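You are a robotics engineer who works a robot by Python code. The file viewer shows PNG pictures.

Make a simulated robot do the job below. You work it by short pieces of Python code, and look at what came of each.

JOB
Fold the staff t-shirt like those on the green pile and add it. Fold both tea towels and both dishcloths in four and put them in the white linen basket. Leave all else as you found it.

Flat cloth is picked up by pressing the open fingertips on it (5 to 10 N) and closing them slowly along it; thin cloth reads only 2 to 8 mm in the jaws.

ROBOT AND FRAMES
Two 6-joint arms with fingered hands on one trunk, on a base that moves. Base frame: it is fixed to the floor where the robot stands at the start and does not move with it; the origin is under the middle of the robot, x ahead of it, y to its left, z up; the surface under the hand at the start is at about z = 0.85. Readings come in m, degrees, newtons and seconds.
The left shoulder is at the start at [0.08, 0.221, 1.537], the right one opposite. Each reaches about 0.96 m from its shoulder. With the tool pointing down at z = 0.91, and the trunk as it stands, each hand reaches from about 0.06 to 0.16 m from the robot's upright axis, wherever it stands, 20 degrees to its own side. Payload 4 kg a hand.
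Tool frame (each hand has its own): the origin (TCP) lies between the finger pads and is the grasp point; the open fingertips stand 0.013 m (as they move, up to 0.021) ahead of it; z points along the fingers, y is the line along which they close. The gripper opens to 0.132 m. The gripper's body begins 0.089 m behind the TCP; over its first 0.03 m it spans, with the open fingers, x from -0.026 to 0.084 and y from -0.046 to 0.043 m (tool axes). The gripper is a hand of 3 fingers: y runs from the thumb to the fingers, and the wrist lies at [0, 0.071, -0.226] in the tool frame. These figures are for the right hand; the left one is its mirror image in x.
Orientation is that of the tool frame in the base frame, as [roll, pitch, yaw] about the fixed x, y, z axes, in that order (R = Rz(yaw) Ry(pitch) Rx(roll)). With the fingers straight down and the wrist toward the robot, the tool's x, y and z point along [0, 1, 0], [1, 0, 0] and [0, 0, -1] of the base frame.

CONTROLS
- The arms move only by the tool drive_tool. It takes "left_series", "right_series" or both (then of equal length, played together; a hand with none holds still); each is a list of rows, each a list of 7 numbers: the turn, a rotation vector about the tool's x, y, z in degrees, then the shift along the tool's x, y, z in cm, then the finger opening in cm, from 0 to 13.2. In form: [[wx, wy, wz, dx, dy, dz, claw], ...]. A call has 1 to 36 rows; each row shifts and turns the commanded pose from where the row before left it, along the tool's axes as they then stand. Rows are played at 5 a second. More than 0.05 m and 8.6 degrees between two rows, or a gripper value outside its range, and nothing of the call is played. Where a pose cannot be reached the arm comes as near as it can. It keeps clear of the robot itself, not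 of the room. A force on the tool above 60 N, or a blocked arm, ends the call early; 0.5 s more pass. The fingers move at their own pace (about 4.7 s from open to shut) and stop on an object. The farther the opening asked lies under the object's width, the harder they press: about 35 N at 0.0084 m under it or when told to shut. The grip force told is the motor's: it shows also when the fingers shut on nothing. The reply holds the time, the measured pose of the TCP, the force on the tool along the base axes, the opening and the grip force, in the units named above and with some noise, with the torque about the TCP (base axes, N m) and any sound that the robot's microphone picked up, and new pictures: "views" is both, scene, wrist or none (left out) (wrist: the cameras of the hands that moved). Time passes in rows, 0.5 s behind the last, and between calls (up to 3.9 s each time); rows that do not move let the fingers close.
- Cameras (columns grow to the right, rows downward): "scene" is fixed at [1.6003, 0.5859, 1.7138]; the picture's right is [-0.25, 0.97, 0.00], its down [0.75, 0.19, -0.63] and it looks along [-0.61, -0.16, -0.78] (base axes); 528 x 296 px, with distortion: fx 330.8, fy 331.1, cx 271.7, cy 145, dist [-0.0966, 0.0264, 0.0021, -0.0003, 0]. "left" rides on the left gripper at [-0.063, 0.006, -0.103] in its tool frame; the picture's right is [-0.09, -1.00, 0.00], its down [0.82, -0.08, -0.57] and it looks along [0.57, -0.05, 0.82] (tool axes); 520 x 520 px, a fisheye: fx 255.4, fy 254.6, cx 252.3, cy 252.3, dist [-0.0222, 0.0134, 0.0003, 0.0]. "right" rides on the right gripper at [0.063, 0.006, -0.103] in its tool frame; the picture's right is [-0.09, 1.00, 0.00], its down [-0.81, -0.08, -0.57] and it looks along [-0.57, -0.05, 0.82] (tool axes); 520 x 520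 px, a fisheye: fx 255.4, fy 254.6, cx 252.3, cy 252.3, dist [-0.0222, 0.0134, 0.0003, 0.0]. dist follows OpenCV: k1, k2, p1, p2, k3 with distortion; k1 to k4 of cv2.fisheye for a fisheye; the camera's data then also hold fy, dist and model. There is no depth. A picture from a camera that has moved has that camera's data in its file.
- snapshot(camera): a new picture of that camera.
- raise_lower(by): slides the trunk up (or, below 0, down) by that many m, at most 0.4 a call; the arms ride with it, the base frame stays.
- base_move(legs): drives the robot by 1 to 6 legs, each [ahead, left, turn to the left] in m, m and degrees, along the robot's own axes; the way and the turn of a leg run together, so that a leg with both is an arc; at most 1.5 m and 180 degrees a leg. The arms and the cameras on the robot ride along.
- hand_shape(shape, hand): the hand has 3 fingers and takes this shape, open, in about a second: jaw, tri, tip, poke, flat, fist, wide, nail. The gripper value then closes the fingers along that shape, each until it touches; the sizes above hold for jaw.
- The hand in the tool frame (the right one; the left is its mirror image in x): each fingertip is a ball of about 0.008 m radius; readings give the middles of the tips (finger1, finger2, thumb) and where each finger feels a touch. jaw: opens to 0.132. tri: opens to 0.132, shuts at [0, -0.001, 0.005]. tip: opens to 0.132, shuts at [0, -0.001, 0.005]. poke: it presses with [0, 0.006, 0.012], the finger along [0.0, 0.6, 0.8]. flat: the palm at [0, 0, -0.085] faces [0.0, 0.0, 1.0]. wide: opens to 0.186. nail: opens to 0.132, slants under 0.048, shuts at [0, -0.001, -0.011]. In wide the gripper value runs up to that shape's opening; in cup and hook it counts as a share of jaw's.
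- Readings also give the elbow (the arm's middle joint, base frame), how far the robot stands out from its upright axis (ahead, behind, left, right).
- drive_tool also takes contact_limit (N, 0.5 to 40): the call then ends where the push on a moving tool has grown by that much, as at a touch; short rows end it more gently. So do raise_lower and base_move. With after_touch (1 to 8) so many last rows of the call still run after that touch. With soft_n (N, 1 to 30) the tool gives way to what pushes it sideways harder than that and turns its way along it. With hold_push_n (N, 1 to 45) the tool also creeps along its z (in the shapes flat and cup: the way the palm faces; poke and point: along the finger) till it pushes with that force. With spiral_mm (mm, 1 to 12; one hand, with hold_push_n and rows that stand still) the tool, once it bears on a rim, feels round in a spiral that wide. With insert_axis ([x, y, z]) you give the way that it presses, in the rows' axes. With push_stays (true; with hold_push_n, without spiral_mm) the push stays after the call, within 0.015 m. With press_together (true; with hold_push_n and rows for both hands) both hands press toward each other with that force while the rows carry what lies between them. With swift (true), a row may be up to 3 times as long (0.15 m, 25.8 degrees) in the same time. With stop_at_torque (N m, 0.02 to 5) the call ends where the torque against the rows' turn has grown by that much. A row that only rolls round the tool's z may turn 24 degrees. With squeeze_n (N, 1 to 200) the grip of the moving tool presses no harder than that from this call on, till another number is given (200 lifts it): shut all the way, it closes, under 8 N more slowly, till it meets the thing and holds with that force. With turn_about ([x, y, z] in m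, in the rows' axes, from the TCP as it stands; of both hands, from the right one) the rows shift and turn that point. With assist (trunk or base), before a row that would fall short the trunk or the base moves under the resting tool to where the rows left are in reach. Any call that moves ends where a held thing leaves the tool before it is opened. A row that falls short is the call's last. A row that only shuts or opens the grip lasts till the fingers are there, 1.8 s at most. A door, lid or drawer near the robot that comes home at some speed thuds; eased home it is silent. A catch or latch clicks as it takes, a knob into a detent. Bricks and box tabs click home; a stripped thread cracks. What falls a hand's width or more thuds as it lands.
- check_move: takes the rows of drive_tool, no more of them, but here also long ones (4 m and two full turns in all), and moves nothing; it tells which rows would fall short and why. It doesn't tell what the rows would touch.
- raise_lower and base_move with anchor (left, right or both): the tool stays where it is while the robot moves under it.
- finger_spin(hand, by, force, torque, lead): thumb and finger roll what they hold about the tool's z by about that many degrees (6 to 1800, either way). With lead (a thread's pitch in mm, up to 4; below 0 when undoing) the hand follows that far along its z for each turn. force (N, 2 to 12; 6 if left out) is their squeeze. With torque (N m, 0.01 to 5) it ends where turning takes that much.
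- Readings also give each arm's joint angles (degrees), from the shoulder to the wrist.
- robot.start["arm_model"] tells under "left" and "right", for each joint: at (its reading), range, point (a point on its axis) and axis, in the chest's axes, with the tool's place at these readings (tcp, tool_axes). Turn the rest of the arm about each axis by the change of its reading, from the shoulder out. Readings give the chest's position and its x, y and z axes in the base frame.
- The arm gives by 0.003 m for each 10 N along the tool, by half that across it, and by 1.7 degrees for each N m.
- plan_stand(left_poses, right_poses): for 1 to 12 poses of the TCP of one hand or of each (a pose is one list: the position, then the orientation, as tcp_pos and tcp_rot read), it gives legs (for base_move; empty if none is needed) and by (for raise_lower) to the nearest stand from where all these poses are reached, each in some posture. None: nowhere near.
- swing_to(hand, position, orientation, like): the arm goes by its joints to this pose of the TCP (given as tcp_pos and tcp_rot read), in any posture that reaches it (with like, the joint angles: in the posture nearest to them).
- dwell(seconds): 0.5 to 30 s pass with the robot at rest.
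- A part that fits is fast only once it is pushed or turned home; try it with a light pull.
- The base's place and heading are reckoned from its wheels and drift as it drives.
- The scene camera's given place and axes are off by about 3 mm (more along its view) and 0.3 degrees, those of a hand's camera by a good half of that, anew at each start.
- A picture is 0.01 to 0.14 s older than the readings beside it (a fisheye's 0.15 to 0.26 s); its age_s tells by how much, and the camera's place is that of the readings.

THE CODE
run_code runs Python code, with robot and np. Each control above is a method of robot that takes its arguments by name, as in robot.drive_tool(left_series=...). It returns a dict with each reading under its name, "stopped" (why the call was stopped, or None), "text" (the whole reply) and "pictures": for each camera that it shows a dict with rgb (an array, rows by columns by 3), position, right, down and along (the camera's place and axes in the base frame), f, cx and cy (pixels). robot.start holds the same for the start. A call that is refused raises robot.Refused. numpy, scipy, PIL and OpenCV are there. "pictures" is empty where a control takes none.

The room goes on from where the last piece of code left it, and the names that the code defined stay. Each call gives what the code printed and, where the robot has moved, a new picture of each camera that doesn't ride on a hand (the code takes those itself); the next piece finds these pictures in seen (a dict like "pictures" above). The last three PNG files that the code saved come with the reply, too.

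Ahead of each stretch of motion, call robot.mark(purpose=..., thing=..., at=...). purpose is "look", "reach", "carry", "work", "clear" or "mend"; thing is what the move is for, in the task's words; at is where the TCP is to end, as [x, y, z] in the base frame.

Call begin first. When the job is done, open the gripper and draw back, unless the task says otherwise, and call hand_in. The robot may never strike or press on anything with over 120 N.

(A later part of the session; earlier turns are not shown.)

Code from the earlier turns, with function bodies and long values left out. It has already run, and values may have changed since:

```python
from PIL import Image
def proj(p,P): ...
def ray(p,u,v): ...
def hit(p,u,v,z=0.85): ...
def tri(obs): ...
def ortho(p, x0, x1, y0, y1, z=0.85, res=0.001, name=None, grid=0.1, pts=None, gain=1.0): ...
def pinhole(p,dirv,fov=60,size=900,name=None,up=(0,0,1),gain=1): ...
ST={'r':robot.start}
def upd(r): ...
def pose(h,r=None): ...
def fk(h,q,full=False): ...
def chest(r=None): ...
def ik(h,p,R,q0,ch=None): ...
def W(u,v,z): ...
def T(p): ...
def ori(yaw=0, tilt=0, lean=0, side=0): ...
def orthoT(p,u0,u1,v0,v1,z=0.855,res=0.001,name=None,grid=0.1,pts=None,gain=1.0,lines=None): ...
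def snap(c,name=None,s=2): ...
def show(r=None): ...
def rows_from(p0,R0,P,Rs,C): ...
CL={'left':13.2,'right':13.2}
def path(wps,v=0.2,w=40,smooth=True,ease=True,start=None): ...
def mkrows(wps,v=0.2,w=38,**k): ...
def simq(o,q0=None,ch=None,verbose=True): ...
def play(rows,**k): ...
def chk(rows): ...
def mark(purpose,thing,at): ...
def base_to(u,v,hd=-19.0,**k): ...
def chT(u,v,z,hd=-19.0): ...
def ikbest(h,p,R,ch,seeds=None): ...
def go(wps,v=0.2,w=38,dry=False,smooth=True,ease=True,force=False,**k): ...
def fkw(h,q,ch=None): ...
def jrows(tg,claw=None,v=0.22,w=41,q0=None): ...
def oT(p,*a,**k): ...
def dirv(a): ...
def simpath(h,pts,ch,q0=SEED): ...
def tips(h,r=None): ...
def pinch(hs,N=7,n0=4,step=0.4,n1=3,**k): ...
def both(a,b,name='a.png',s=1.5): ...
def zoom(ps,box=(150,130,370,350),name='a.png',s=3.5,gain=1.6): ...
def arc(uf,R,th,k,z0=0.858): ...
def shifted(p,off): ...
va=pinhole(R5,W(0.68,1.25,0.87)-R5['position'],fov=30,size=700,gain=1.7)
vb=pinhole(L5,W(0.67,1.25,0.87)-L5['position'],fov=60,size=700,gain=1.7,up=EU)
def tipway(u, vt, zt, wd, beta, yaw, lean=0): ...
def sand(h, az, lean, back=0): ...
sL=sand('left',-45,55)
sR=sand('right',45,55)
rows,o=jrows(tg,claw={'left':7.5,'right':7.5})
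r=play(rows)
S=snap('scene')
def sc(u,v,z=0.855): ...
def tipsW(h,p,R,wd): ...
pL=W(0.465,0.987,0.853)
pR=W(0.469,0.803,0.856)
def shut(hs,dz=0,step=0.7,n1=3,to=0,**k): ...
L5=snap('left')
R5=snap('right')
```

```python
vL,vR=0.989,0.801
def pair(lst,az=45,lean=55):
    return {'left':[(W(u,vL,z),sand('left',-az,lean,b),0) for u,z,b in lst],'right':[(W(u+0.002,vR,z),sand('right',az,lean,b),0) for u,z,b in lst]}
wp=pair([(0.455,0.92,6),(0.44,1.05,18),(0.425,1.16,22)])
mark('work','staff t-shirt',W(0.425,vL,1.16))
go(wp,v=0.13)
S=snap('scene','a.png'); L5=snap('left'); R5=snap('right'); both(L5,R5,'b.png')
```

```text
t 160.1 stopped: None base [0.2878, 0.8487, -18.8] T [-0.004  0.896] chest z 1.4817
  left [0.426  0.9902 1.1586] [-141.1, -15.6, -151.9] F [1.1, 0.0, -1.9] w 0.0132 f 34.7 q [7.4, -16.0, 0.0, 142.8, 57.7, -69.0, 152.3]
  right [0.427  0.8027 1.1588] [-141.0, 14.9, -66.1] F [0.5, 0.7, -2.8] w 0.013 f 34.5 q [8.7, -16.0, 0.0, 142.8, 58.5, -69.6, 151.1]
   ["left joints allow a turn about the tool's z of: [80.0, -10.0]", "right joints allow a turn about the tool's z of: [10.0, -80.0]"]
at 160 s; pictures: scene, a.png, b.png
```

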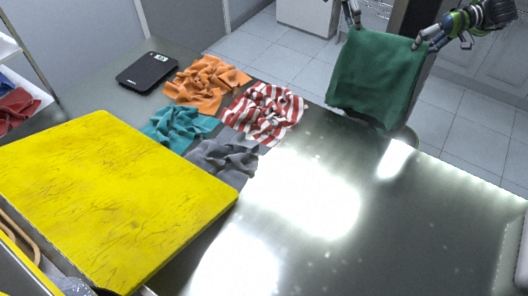

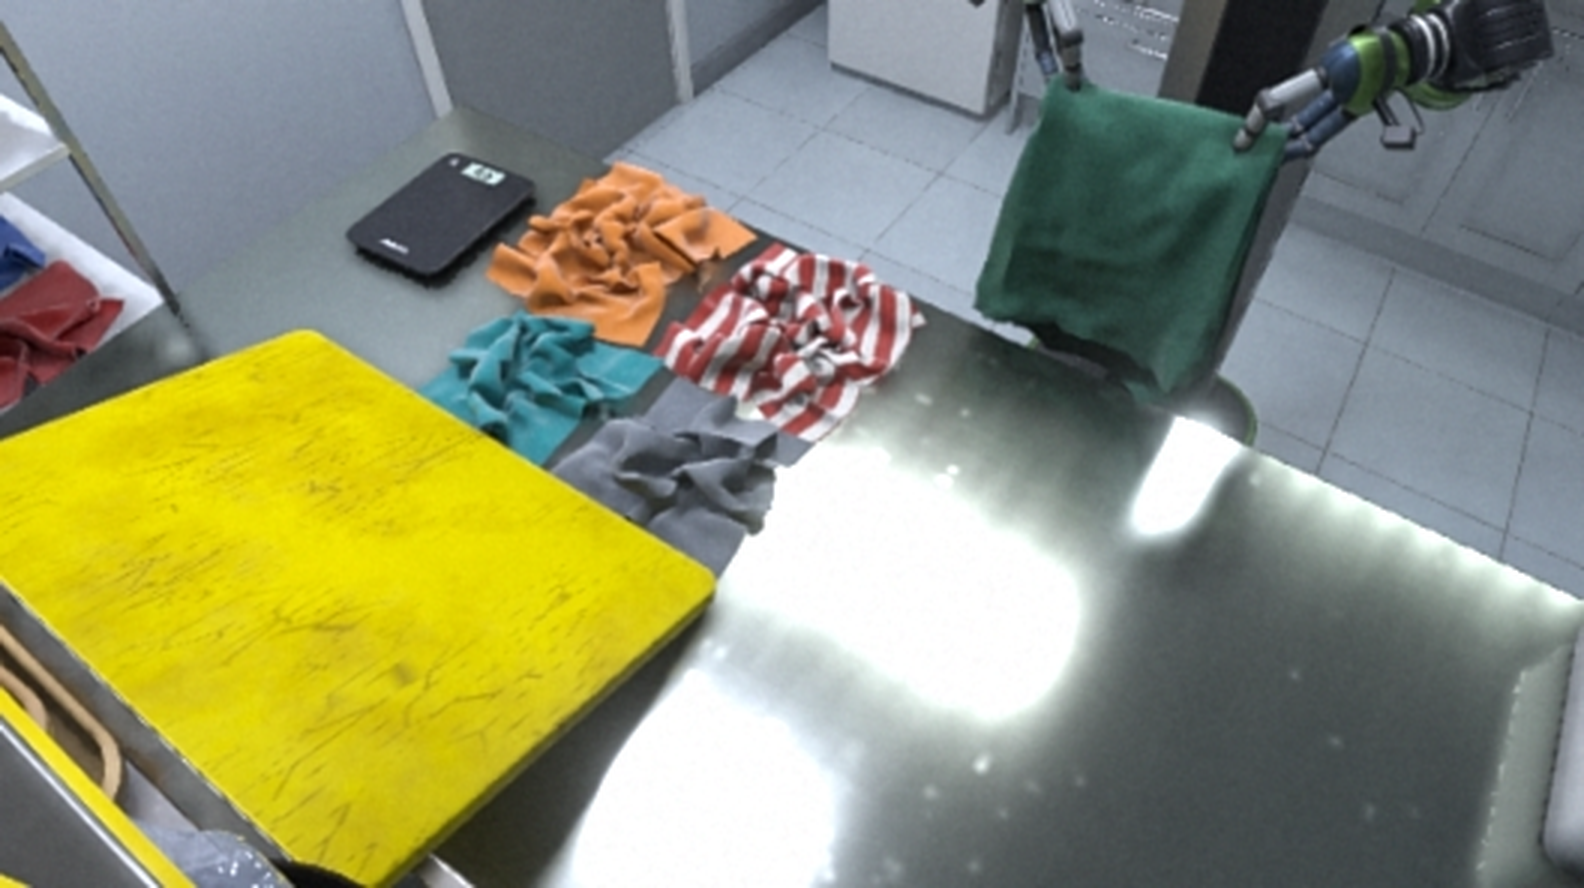

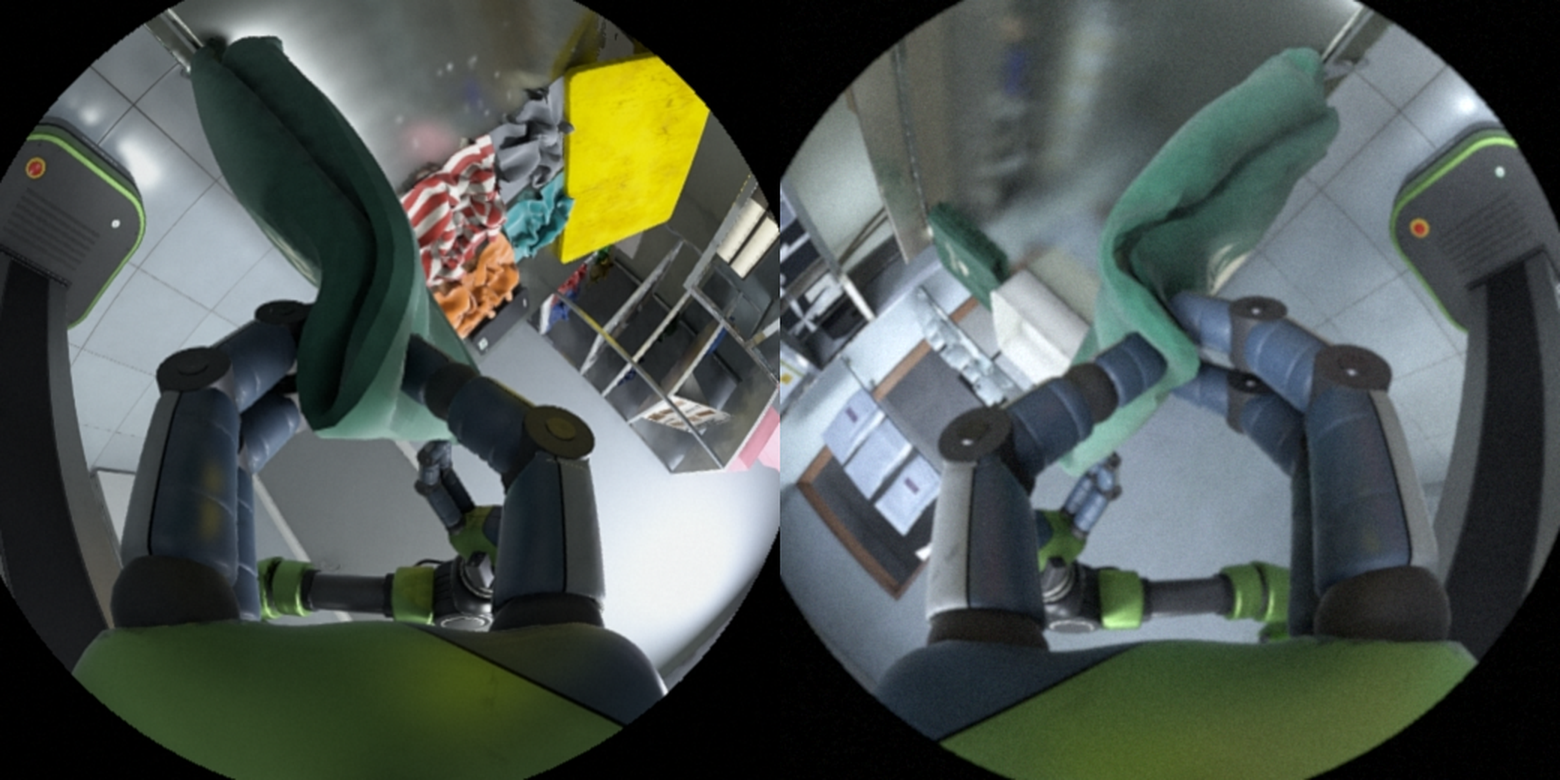

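```python
wp=pair([(0.395,1.14,27),(0.40,1.05,38),(0.47,0.99,50),(0.62,0.94,62),(0.765,0.888,70)])
mark('work','staff t-shirt',W(0.765,vL,0.888))
go(wp,v=[0.08,0.1,0.1,0.12,0.1])
S=snap('scene'); L5=snap('left'); R5=snap('right'); both(L5,R5,'b.png')
orthoT(S,0.35,1.0,0.6,1.2,res=0.0007,grid=0.05,name='a.png',z=0.865,gain=1.3);
```

```text
left n 27 worst 0.0685 qend [  1.  52.   0.  12.  60. -43. 137.] min [  1. -20.   0.  12.  51. -71. 135.] max [  8.  52.   0. 144.  62. -43. 159.]
right n 27 worst 0.0696 qend [  2.  52.   0.  12.  60. -43. 137.] min [  2. -19.   0.  12.  51. -72. 135.] max [ 10.  52.   0. 144.  61. -43. 158.]
left hand would fall short: row 23, 24, 25, 26, 27 (row 23: the arm is stretched; short by 0.018 m and 1.0 degrees; the last pose is in reach with the trunk moved by -0.25 m; with assist the robot looks for a place from which the rows are in reach)
right hand would fall short: row 23, 24, 25, 26, 27 (row 23: the arm is stretched; short by 0.022 m and 1.0 degrees; the last pose is in reach with the trunk moved by -0.25 m; with assist the robot looks for a place from which the rows are in reach)
left fingertips at the last pose, as now bent (base frame): [[1.042, 0.699, 0.879], [1.031, 0.686, 0.896], [1.052, 0.68, 0.887]]
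right fingertips at the last pose, as now bent (base frame): [[0.975, 0.502, 0.878], [0.976, 0.52, 0.895], [0.993, 0.509, 0.888]]
Traceback (most recent call last):
  File "code57", line 4, in <module>
    go(wp,v=[0.08,0.1,0.1,0.12,0.1])
    ~~^^^^^^^^^^^^^^^^^^^^^^^^^^^^^^
  File "code7", line 8, in go
    if not dry: raise Exception('not played: would fall short')
                ^^^^^^^^^^^^^^^^^^^^^^^^^^^^^^^^^^^^^^^^^^^^^^^
Exception: not played: would fall short
at 160 s; pictures: scene
```

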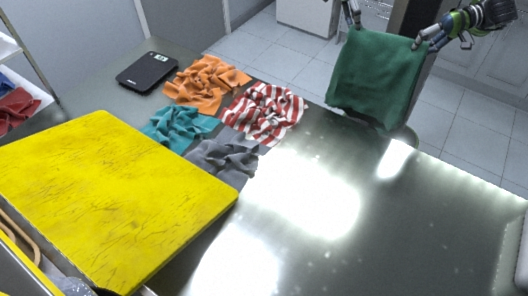

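```python
ch=chT(-0.004,0.896,1.335)
simpath('left',[(W(u,vL,z),sand('left',-45,55,b)) for u,z,b in [(0.395,1.0,26),(0.47,0.985,42),(0.62,0.94,55),(0.765,0.888,60),(0.80,0.90,52)]],ch,q0=ST['r']['left_joint angles'])
```

```text
left [0.395, 0.989, 1.0] [8, -19, 0, 144, 57, -71, 154] 0.0
   left [0.47, 0.989, 0.985] [5, 0, 0, 128, 50, -82, 170] 0.0
   left [0.62, 0.989, 0.94] [3, 24, 0, 89, 48, -79, 170] 0.0
   left [0.765, 0.989, 0.888] [3, 62, 0, 12, 59, -56, 140] 0.0066
   left [0.8, 0.989, 0.9] [2, 63, 0, 12, 64, -52, 132] 0.0117
at 160 s; pictures: none, as the robot has not moved
```

```python
fin={'left':ori(160,0,-3,-27),'right':ori(-160,0,-3,27)}
simpath('left',[(W(0.765,vL,0.888),fin['left']),(W(0.80,vL,0.90),ori(160,0,3,-25))],ch,q0=[3,24,0,89,48,-79,160])
mark('work','staff t-shirt',W(0.765,vL,0.888))
go(pair([(0.395,1.148,26)]),v=0.08)
r=upd(robot.raise_lower(by=-0.147)); show(r)
S=snap('scene','a.png')
wp=pair([(0.47,0.985,38),(0.62,0.94,48)])
for h,v_,du in [('left',vL,0),('right',vR,0.002)]: wp[h].append((W(0.762+du,v_,0.888),fin[h],0))
go(wp,v=[0.08,0.11,0.1],dry=True)
```

```text
left [0.765, 0.989, 0.888] [0, 46, 0, 46, 41, -58, 158] 0.0
   left [0.8, 0.989, 0.9] [-1, 49, 0, 42, 40, -50, 156] 0.0
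t 161.7 stopped: None base [0.2878, 0.8487, -18.8] T [-0.004  0.896] chest z 1.4817
  left [0.3948 0.9883 1.1481] [-144.0, -18.0, -150.8] F [1.0, 0.2, -1.8] w 0.0132 f 34.9 q [7.6, -20.5, 0.0, 145.5, 56.7, -70.2, 153.8]
  right [0.3965 0.8004 1.1482] [-143.9, 18.2, -66.9] F [0.3, 0.2, -2.8] w 0.013 f 34.6 q [10.4, -19.8, 0.0, 145.0, 58.8, -72.3, 152.7]
   ["left joints allow a turn about the tool's z of: [80.0, 0.0]", "right joints allow a turn about the tool's z of: [10.0, -70.0]"]
t 164.3 stopped: None base [0.2878, 0.8487, -18.8] T [-0.004  0.896] chest z 1.335
  left [0.3943 0.9882 1.002 ] [-144.0, -18.0, -150.8] F [1.2, 0.0, -2.2] w 0.0132 f 35.1 q [7.6, -20.5, 0.0, 145.6, 56.7, -70.3, 153.9]
  right [0.3963 0.8005 1.0016] [-143.9, 18.2, -66.9] F [0.2, 1.6, -2.7] w 0.013 f 34.6 q [10.4, -19.8, 0.0, 145.0, 58.8, -72.3, 152.7]
left n 21 worst 0.0 qend [ -1.  45.   0.  49.  41. -58. 159.] min [ -1. -18.   0.  49.  41. -78. 156.] max [  7.  45.   0. 144.  55. -58. 168.]
right n 21 worst 0.0 qend [  0.  45.   0.  48.  41. -58. 158.] min [  0. -17.   0.  48.  41. -79. 155.] max [ 10.  45.   0. 143.  58. -58. 167.]
every row is in reach
left fingertips at the last pose, as now bent (base frame): [[1.042, 0.7, 0.878], [1.028, 0.684, 0.89], [1.05, 0.682, 0.888]]
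right fingertips at the last pose, as now bent (base frame): [[0.975, 0.5, 0.878], [0.974, 0.521, 0.89], [0.99, 0.509, 0.89]]
at 165 s; pictures: scene, a.png
```

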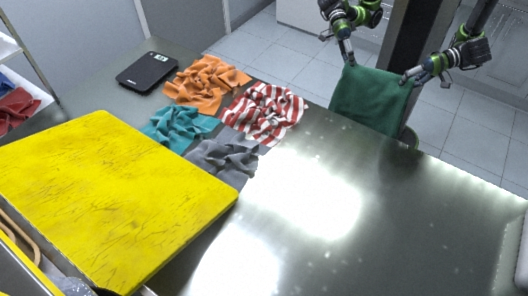

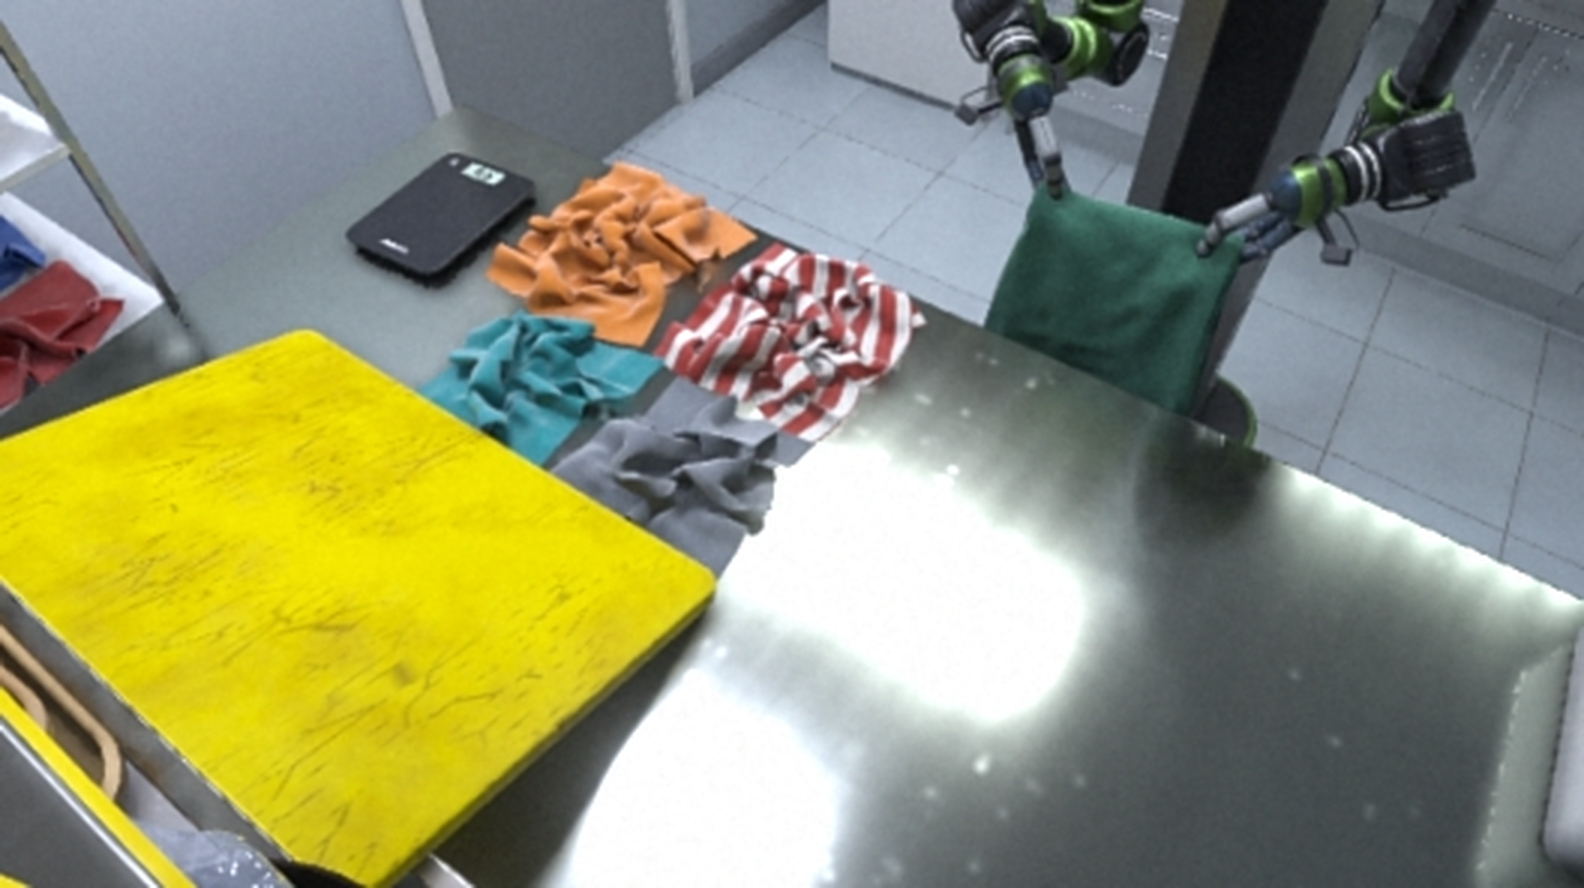

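```python
wp=pair([(0.47,0.985,38),(0.60,0.94,48)])
for h,v_,du in [('left',vL,0),('right',vR,0.004)]: wp[h].append((W(0.715+du,v_,0.89),fin[h],0))
mark('work','staff t-shirt',W(0.715,vL,0.89))
go(wp,v=[0.08,0.11,0.1])
S=snap('scene'); L5=snap('left'); R5=snap('right'); both(L5,R5,'b.png')
orthoT(S,0.35,1.0,0.6,1.2,res=0.0007,grid=0.05,name='a.png',z=0.865,gain=1.3);
```

```text
t 169.5 stopped: None base [0.2878, 0.8487, -18.8] T [-0.004  0.896] chest z 1.335
  left [0.7148 0.9895 0.8902] [-172.9, -26.3, -131.4] F [-0.3, -0.1, -0.2] w 0.0132 f 34.3 q [-0.5, 33.4, 0.0, 69.9, 37.4, -65.6, 165.8]
  right [0.7192 0.8006 0.8892] [-172.9, 26.3, -86.8] F [-0.1, 0.9, -0.4] w 0.0125 f 35.4 q [0.4, 34.1, 0.0, 68.7, 38.0, -65.4, 164.8]
   ["left joints allow a turn about the tool's z of: [80.0, 0.0]", "right joints allow a turn about the tool's z of: [0.0, -80.0]"]
at 170 s; pictures: scene, b.png, a.png
```

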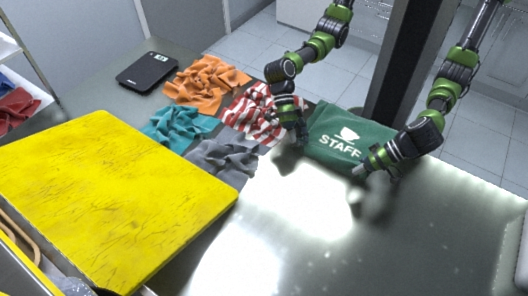

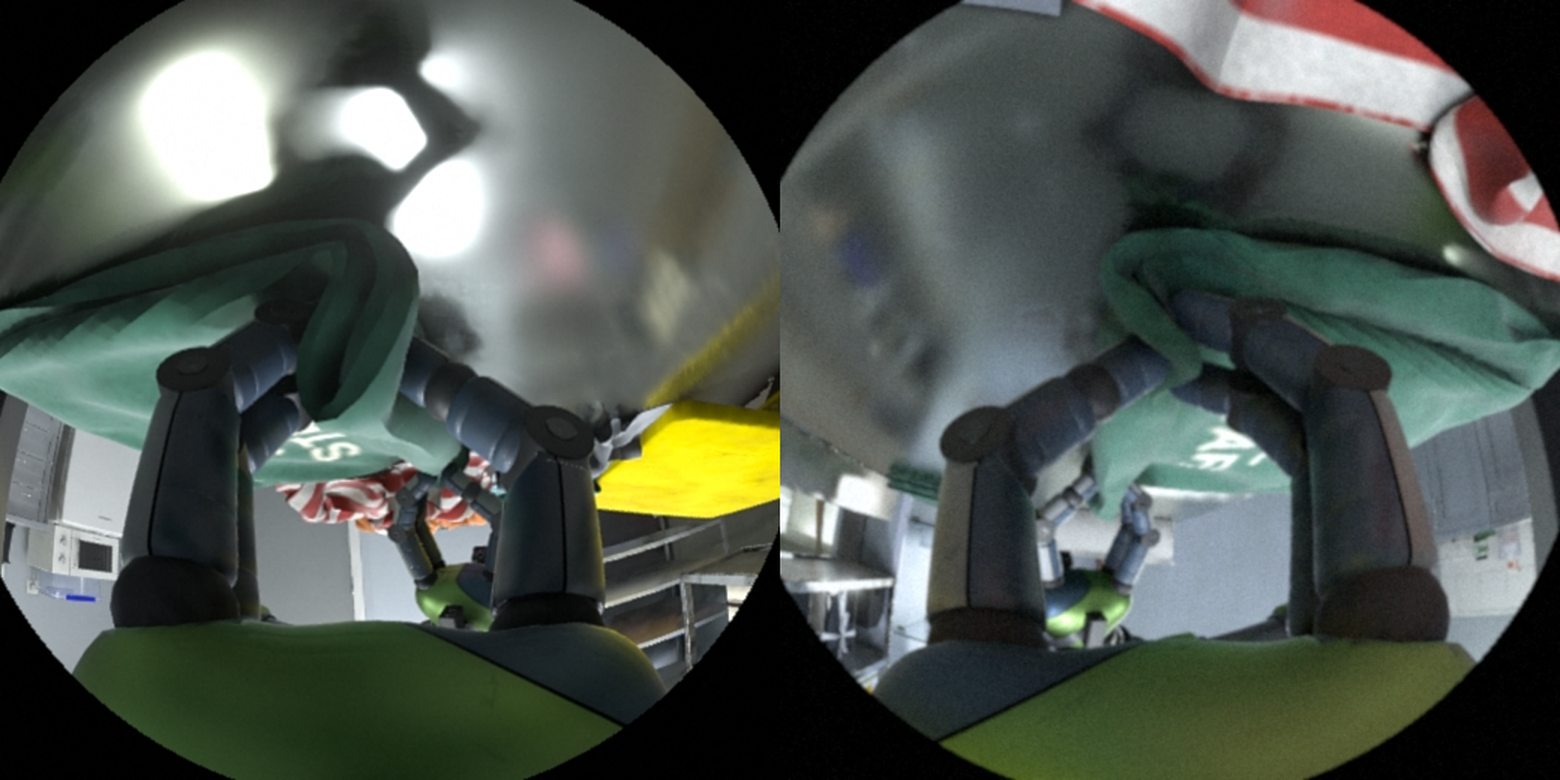

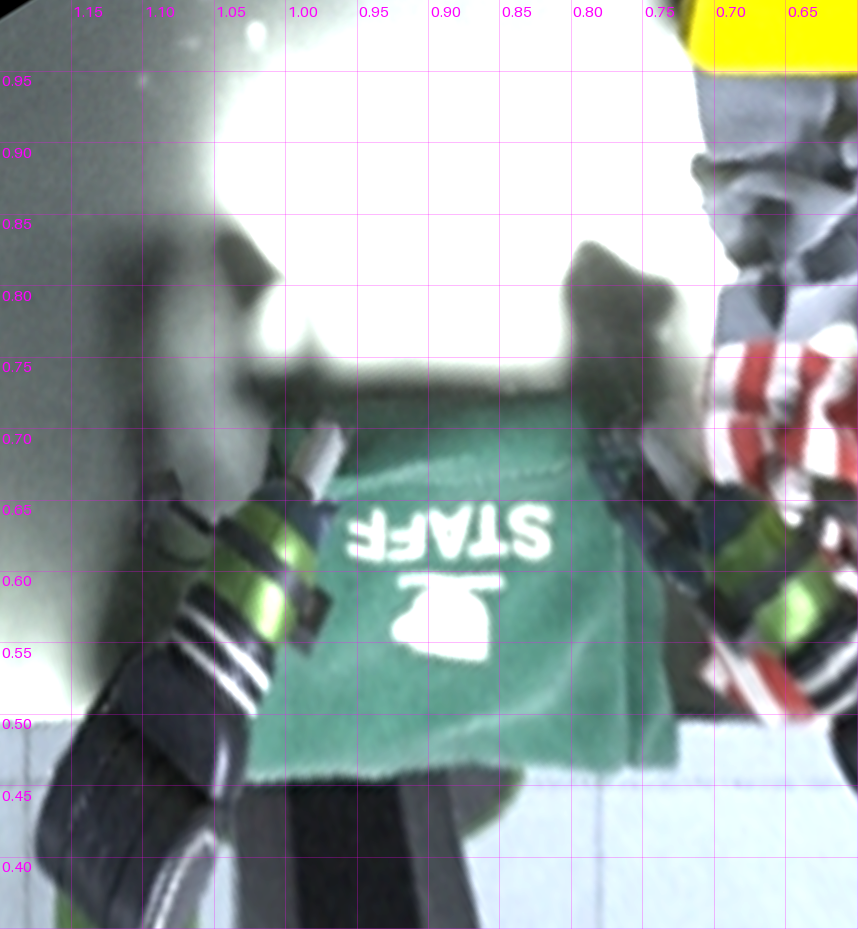

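```python
mark('clear','staff t-shirt',W(0.75,1.02,0.98))
f2={'left':ori(160,0,0,-22),'right':ori(-160,0,0,22)}
go({'left':[(W(0.727,vL,0.890),fin['left'],2.2),(W(0.748,vL,0.895),fin['left'],4.2),(W(0.765,vL+0.005,0.92),f2['left'],5),(W(0.70,vL+0.04,1.0),ori(155,0,10,-20),6)],
    'right':[(W(0.731,vR,0.890),fin['right'],2.2),(W(0.752,vR,0.895),fin['right'],4.2),(W(0.768,vR-0.005,0.92),f2['right'],5),(W(0.70,vR-0.04,1.0),ori(-155,0,10,20),6)]},v=[0.015,0.025,0.06,0.15])
S=snap('scene'); L5=snap('left'); R5=snap('right'); both(L5,R5,'b.png')
orthoT(S,0.35,1.0,0.6,1.2,res=0.0007,grid=0.05,name='a.png',z=0.865,gain=1.3);
```

```text
t 174.7 stopped: None base [0.2878, 0.8487, -18.8] T [-0.004  0.896] chest z 1.3349
  left [0.7004 1.0294 0.9993] [-162.4, -13.9, -134.4] F [1.2, 0.6, -1.1] w 0.0593 f 0.0 q [1.0, 28.9, 0.0, 95.9, 30.8, -73.8, 166.8]
  right [0.6995 0.762  1.0012] [-162.6, 13.8, -83.4] F [0.8, -0.1, -1.9] w 0.059 f 0.0 q [1.8, 29.1, 0.0, 96.2, 31.3, -74.7, 166.3]
   ["left joints allow a turn about the tool's z of: [90.0, 0.0]", "right joints allow a turn about the tool's z of: [0.0, -90.0]"]
at 175 s; pictures: scene, b.png, a.png
```

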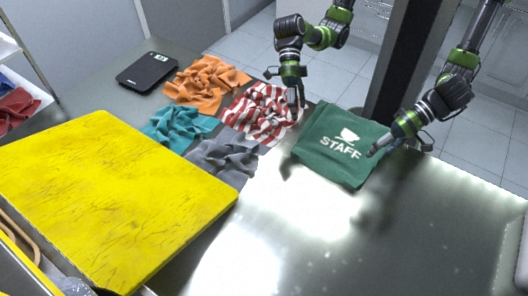

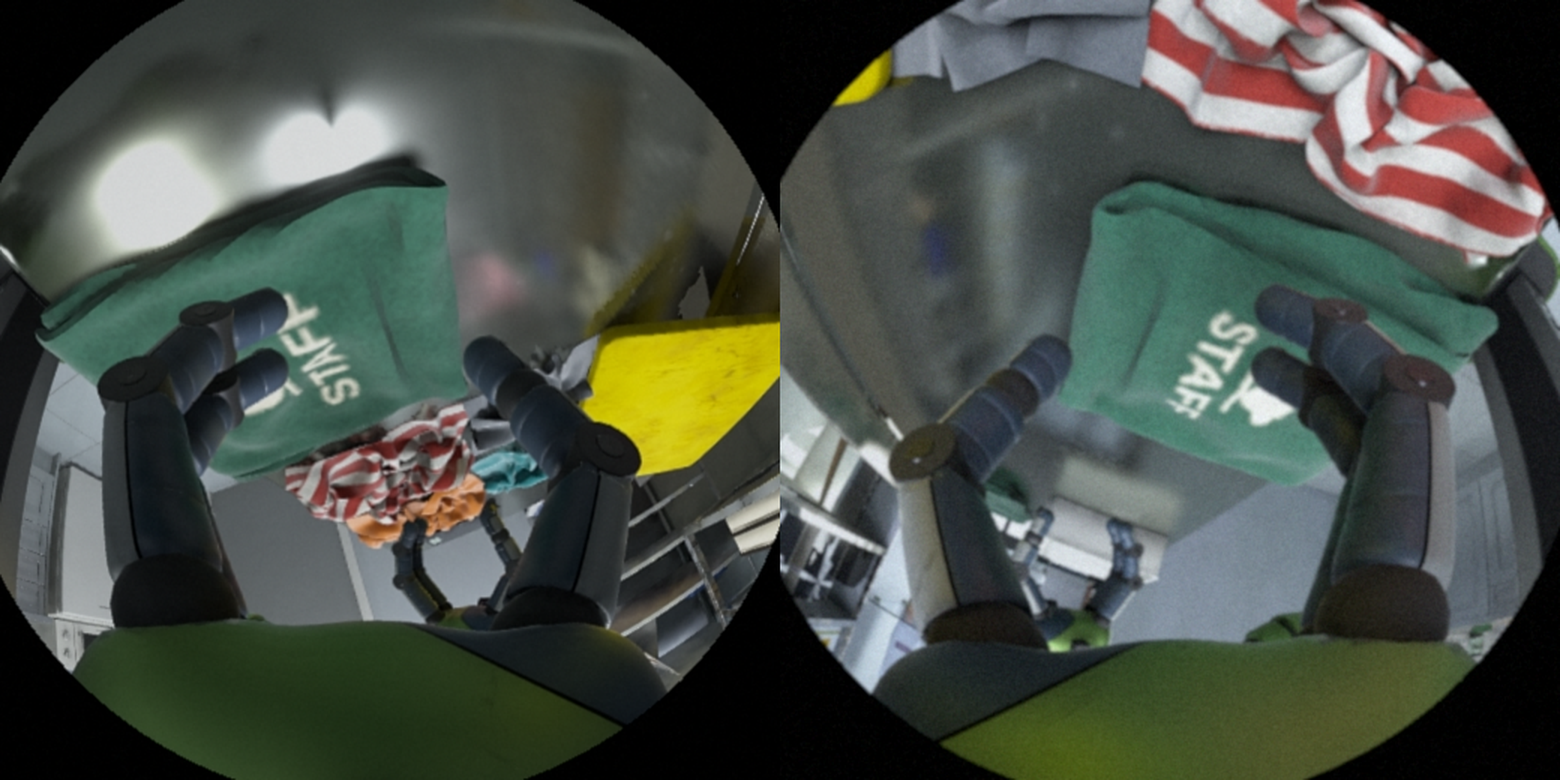

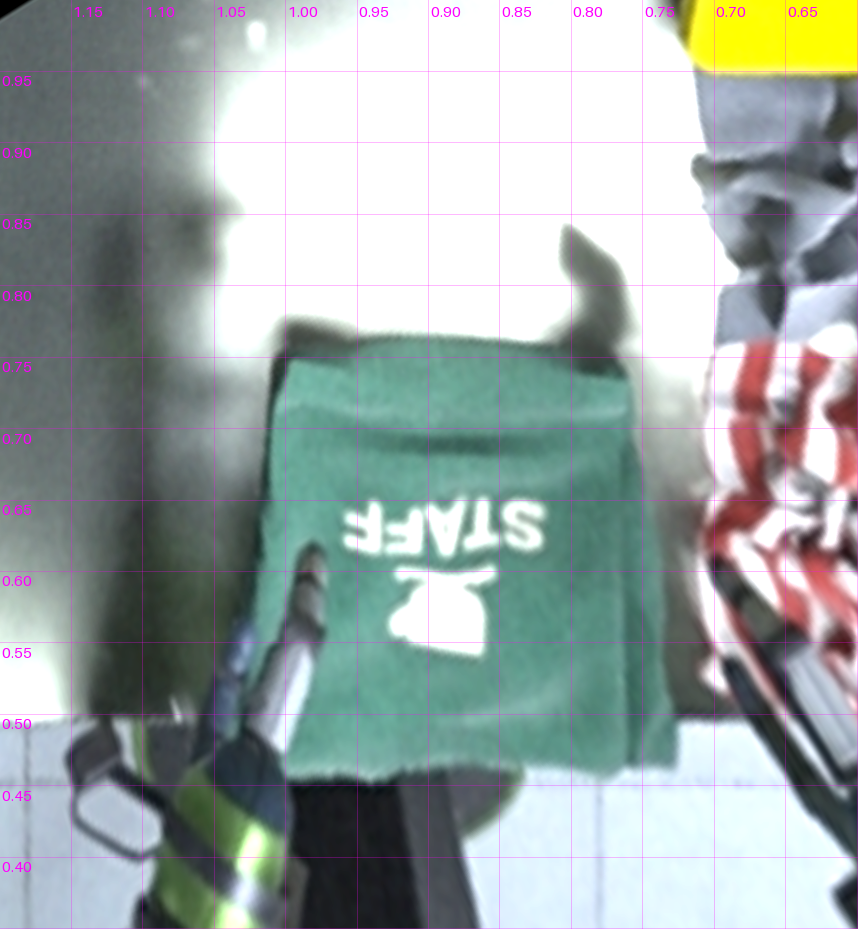

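```python
mark('reach','staff t-shirt',W(0.385,1.07,0.86))
go({'left':[(W(0.50,1.06,0.985),sand('left',-45,42),7.5),(W(0.40,1.075,0.92),sand('left',-45,55),8),(W(0.385,1.07,0.86),sand('left',-45,60),8)],
    'right':[(W(0.50,0.73,0.985),sand('right',45,42),7.5),(W(0.40,0.70,0.92),sand('right',45,55),8),(W(0.385,0.70,0.86),sand('right',45,60),8)]},v=0.2)
S=snap('scene'); L5=snap('left'); R5=snap('right'); both(L5,R5,'b.png')
va=pinhole(L5,W(0.47,0.92,0.84)-L5['position'],fov=75,size=780,gain=1.6)
vb=pinhole(R5,W(0.47,0.83,0.84)-R5['position'],fov=75,size=780,gain=1.6)
Image.fromarray(np.hstack([va['rgb'],vb['rgb']])).save('a.png')
orthoT(S,0.35,0.85,0.6,1.2,res=0.0006,grid=0.05,name='c.png',z=0.865,gain=1.3);
```

```text
left n 11 worst 0.0 qend [ 38. -29.   0. 113. 101. -84.  82.] min [  2. -30.   0. 100.  33. -84.  82.] max [ 38.  25.   0. 132. 101. -70. 164.]
right n 11 worst 0.0 qend [ 44. -27.   0. 111. 100. -90.  84.] min [  3. -27.   0. 100.  34. -90.  84.] max [ 44.  26.   0. 131. 100. -71. 164.]
left hand would fall short: row 8, 9, 10, 11 (row 8: the arm would meet the robot's body; short by 0.013 m and 1.0 degrees; the last pose is in reach with the trunk moved by 0.15 m; with assist the robot looks for a place from which the rows are in reach)
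right hand would fall short: row 9, 10, 11 (row 9: the arm would meet the robot's body; short by 0.032 m and 4.0 degrees; the last pose is in reach with the trunk moved by 0.1 m; with assist the robot looks for a place from which the rows are in reach)
left fingertips at the last pose, as now bent (base frame): [[0.717, 0.904, 0.825], [0.695, 0.894, 0.825], [0.722, 0.865, 0.892]]
right fingertips at the last pose, as now bent (base frame): [[0.585, 0.52, 0.824], [0.575, 0.541, 0.825], [0.613, 0.547, 0.891]]
Traceback (most recent call last):
  File "code62", line 3, in <module>
    go({'left':[(W(0.50,1.06,0.985),sand('left',-45,42),7.5),(W(0.40,1.075,0.92),sand('left',-45,55),8),(W(0.385,1.07,0.86),sand('left',-45,60),8)],
    ~~^^^^^^^^^^^^^^^^^^^^^^^^^^^^^^^^^^^^^^^^^^^^^^^^^^^^^^^^^^^^^^^^^^^^^^^^^^^^^^^^^^^^^^^^^^^^^^^^^^^^^^^^^^^^^^^^^^^^^^^^^^^^^^^^^^^^^^^^^^^^^^
  File "code7", line 8, in go
    if not dry: raise Exception('not played: would fall short')
                ^^^^^^^^^^^^^^^^^^^^^^^^^^^^^^^^^^^^^^^^^^^^^^^
Exception: not played: would fall short
at 175 s; pictures: scene
```

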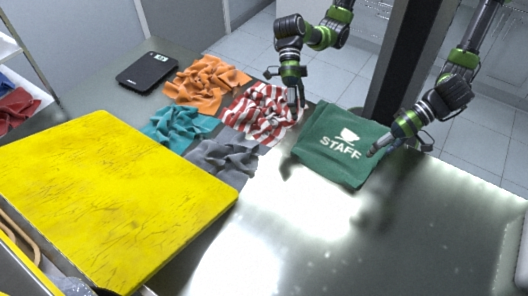

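```python
r=upd(robot.raise_lower(by=0.145)); show(r)
go({'left':[(W(0.49,1.06,1.01),sand('left',-45,42),7.5),(W(0.40,1.07,0.92),sand('left',-45,55),8),(W(0.385,1.07,0.86),sand('left',-45,60),8)],
    'right':[(W(0.49,0.73,1.01),sand('right',45,42),7.5),(W(0.40,0.705,0.92),sand('right',45,55),8),(W(0.385,0.70,0.86),sand('right',45,60),8)]},v=0.2)
S=snap('scene'); L5=snap('left'); R5=snap('right'); both(L5,R5,'b.png')
va=pinhole(L5,W(0.47,0.92,0.84)-L5['position'],fov=75,size=780,gain=1.6)
vb=pinhole(R5,W(0.47,0.83,0.84)-R5['position'],fov=75,size=780,gain=1.6)
Image.fromarray(np.hstack([va['rgb'],vb['rgb']])).save('a.png')
orthoT(S,0.35,0.85,0.6,1.2,res=0.0006,grid=0.05,name='c.png',z=0.865,gain=1.3);
```

```text
t 177.1 stopped: None base [0.2878, 0.8487, -18.8] T [-0.004  0.896] chest z 1.4789
  left [0.7005 1.03   1.1436] [-162.5, -13.9, -134.4] F [0.9, 0.7, -1.3] w 0.0593 f 0.0 q [1.1, 28.9, 0.0, 96.0, 30.8, -74.0, 166.8]
  right [0.7003 0.762  1.1448] [-162.7, 13.8, -83.5] F [-0.8, 0.2, -1.7] w 0.059 f 0.1 q [1.8, 29.1, 0.0, 96.1, 31.3, -74.7, 166.3]
left n 13 worst 0.0 qend [ 38. -20.   0.  80. 102. -89.  60.] min [  2. -24.   0.  80.  33. -89.  60.] max [ 38.  26.   0. 117. 102. -62. 164.]
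right n 13 worst 0.0 qend [ 44. -18.   0.  79.  99. -94.  61.] min [  2. -23.   0.  79.  33. -94.  61.] max [ 44.  26.   0. 117.  99. -63. 164.]
left hand would fall short: row 10, 11, 12 (row 10: the arm would meet the robot's body; short by 0.029 m and 3.0 degrees; another posture of the arm reaches the last pose; with assist the robot looks for a place from which the rows are in reach)
left fingertips at the last pose, as now bent (base frame): [[0.716, 0.903, 0.825], [0.695, 0.893, 0.825], [0.722, 0.864, 0.892]]
right fingertips at the last pose, as now bent (base frame): [[0.584, 0.52, 0.825], [0.574, 0.542, 0.826], [0.613, 0.547, 0.892]]
Traceback (most recent call last):
  File "code63", line 3, in <module>
    go({'left':[(W(0.49,1.06,1.01),sand('left',-45,42),7.5),(W(0.40,1.07,0.92),sand('left',-45,55),8),(W(0.385,1.07,0.86),sand('left',-45,60),8)],
    ~~^^^^^^^^^^^^^^^^^^^^^^^^^^^^^^^^^^^^^^^^^^^^^^^^^^^^^^^^^^^^^^^^^^^^^^^^^^^^^^^^^^^^^^^^^^^^^^^^^^^^^^^^^^^^^^^^^^^^^^^^^^^^^^^^^^^^^^^^^^^^
  File "code7", line 8, in go
    if not dry: raise Exception('not played: would fall short')
                ^^^^^^^^^^^^^^^^^^^^^^^^^^^^^^^^^^^^^^^^^^^^^^^
Exception: not played: would fall short
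at 177 s; pictures: scene
```

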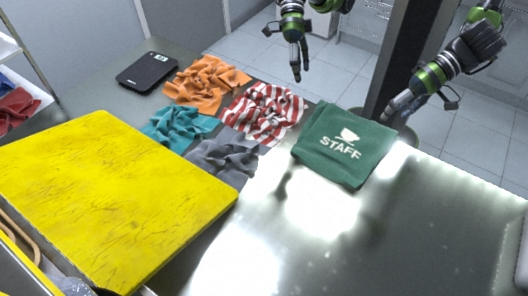

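```python
go({'left':[(W(0.49,1.04,1.01),sand('left',-42,42),7.5),(W(0.41,1.05,0.92),sand('left',-42,52),8),(W(0.40,1.055,0.86),sand('left',-42,56),8)],
    'right':[(W(0.49,0.745,1.01),sand('right',42,42),7.5),(W(0.41,0.725,0.92),sand('right',42,52),8),(W(0.40,0.715,0.86),sand('right',42,56),8)]},v=0.2)
def sideviews(cL,cR,fov=75):
    global S,L5,R5,va,vb
    S=snap('scene'); L5=snap('left'); R5=snap('right'); both(L5,R5,'b.png')
    va=pinhole(L5,cL-L5['position'],fov=fov,size=780,gain=1.6)
    vb=pinhole(R5,cR-R5['position'],fov=fov,size=780,gain=1.6)
    Image.fromarray(np.hstack([va['rgb'],vb['rgb']])).save('a.png')
sideviews(W(0.47,0.92,0.84),W(0.47,0.83,0.84))
orthoT(S,0.35,0.85,0.6,1.2,res=0.0006,grid=0.05,name='c.png',z=0.865,gain=1.3);
```

```text
left n 12 worst 0.0 qend [ 29. -23.   0.  85. 104. -76.  60.] min [  1. -27.   0.  85.  32. -76.  60.] max [ 29.  25.   0. 118. 104. -56. 165.]
right n 12 worst 0.0 qend [ 37. -21.   0.  84. 101. -83.  62.] min [  2. -25.   0.  84.  33. -83.  62.] max [ 37.  25.   0. 118. 101. -58. 164.]
left hand would fall short: row 9, 10, 11, 12 (row 9: the arm would meet the robot's body; short by 0.038 m and 3.0 degrees; another posture of the arm reaches the last pose; with assist the robot looks for a place from which the rows are in reach)
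right hand would fall short: row 9, 10, 11 (row 9: the arm would meet the robot's body; short by 0.04 m and 3.0 degrees; another posture of the arm reaches the last pose; with assist the robot looks for a place from which the rows are in reach)
left fingertips at the last pose, as now bent (base frame): [[0.723, 0.886, 0.826], [0.702, 0.875, 0.826], [0.733, 0.844, 0.891]]
right fingertips at the last pose, as now bent (base frame): [[0.6, 0.529, 0.826], [0.592, 0.551, 0.827], [0.634, 0.556, 0.89]]
Traceback (most recent call last):
  File "code64", line 2, in <module>
    go({'left':[(W(0.49,1.04,1.01),sand('left',-42,42),7.5),(W(0.41,1.05,0.92),sand('left',-42,52),8),(W(0.40,1.055,0.86),sand('left',-42,56),8)],
    ~~^^^^^^^^^^^^^^^^^^^^^^^^^^^^^^^^^^^^^^^^^^^^^^^^^^^^^^^^^^^^^^^^^^^^^^^^^^^^^^^^^^^^^^^^^^^^^^^^^^^^^^^^^^^^^^^^^^^^^^^^^^^^^^^^^^^^^^^^^^^^
  File "code7", line 8, in go
    if not dry: raise Exception('not played: would fall short')
                ^^^^^^^^^^^^^^^^^^^^^^^^^^^^^^^^^^^^^^^^^^^^^^^
Exception: not played: would fall short
at 177 s; pictures: scene
```

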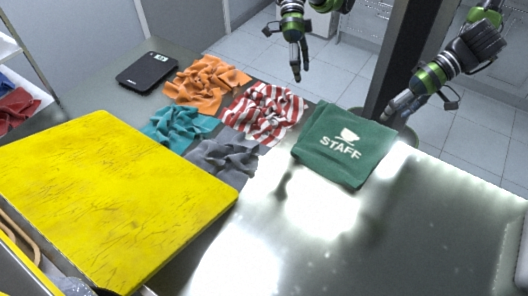

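```python
base_to(-0.085,0.885)
go({'left':[(W(0.47,1.04,1.02),sand('left',-45,42),7.5),(W(0.395,1.06,0.92),sand('left',-45,55),8),(W(0.385,1.065,0.86),sand('left',-45,60),8)],
    'right':[(W(0.47,0.735,1.02),sand('right',45,42),7.5),(W(0.395,0.71,0.92),sand('right',45,55),8),(W(0.385,0.70,0.86),sand('right',45,60),8)]},v=0.2)
def sideviews(cL,cR,fov=75):
    global S,L5,R5,va,vb
    S=snap('scene'); L5=snap('left'); R5=snap('right'); both(L5,R5,'b.png')
    va=pinhole(L5,cL-L5['position'],fov=fov,size=780,gain=1.6)
    vb=pinhole(R5,cR-R5['position'],fov=fov,size=780,gain=1.6)
    Image.fromarray(np.hstack([va['rgb'],vb['rgb']])).save('a.png')
sideviews(W(0.47,0.92,0.84),W(0.47,0.83,0.84))
orthoT(S,0.35,0.85,0.6,1.2,res=0.0006,grid=0.05,name='c.png',z=0.865,gain=1.3);
```

```text
t 179.0 stopped: None base [0.2094, 0.8667, -18.8] T [-0.084  0.888] chest z 1.4789
  left [0.6227 1.0171 1.1426] [-162.6, -14.0, -134.5] F [0.8, 0.6, -0.9] w 0.0593 f 0.1 q [1.1, 29.1, 0.0, 95.8, 30.8, -73.9, 166.8]
  right [0.6212 0.7493 1.1438] [-162.7, 14.1, -83.6] F [0.4, 0.6, -1.4] w 0.059 f 0.0 q [1.9, 29.2, 0.0, 95.9, 31.5, -74.6, 166.3]
t 182.5 stopped: None base [0.2095, 0.8667, -18.8] T [-0.084  0.888] chest z 1.4789
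  left [0.3838 1.0653 0.8616] [-119.9, 0.2, -153.8] F [1.7, 0.6, -2.2] w 0.0802 f 0.0 q [28.3, -11.0, 0.0, 73.7, 106.9, -80.0, 59.5]
  right [0.3832 0.6993 0.8598] [-119.9, 0.0, -64.3] F [0.4, 1.7, -4.6] w 0.0797 f 0.1 q [30.3, -10.0, 0.0, 72.4, 106.0, -81.8, 60.0]
   ["left joints allow a turn about the tool's z of: [250.0, -80.0]", "right joints allow a turn about the tool's z of: [80.0, -250.0]"]
at 182 s; pictures: scene, b.png, a.png, c.png
```

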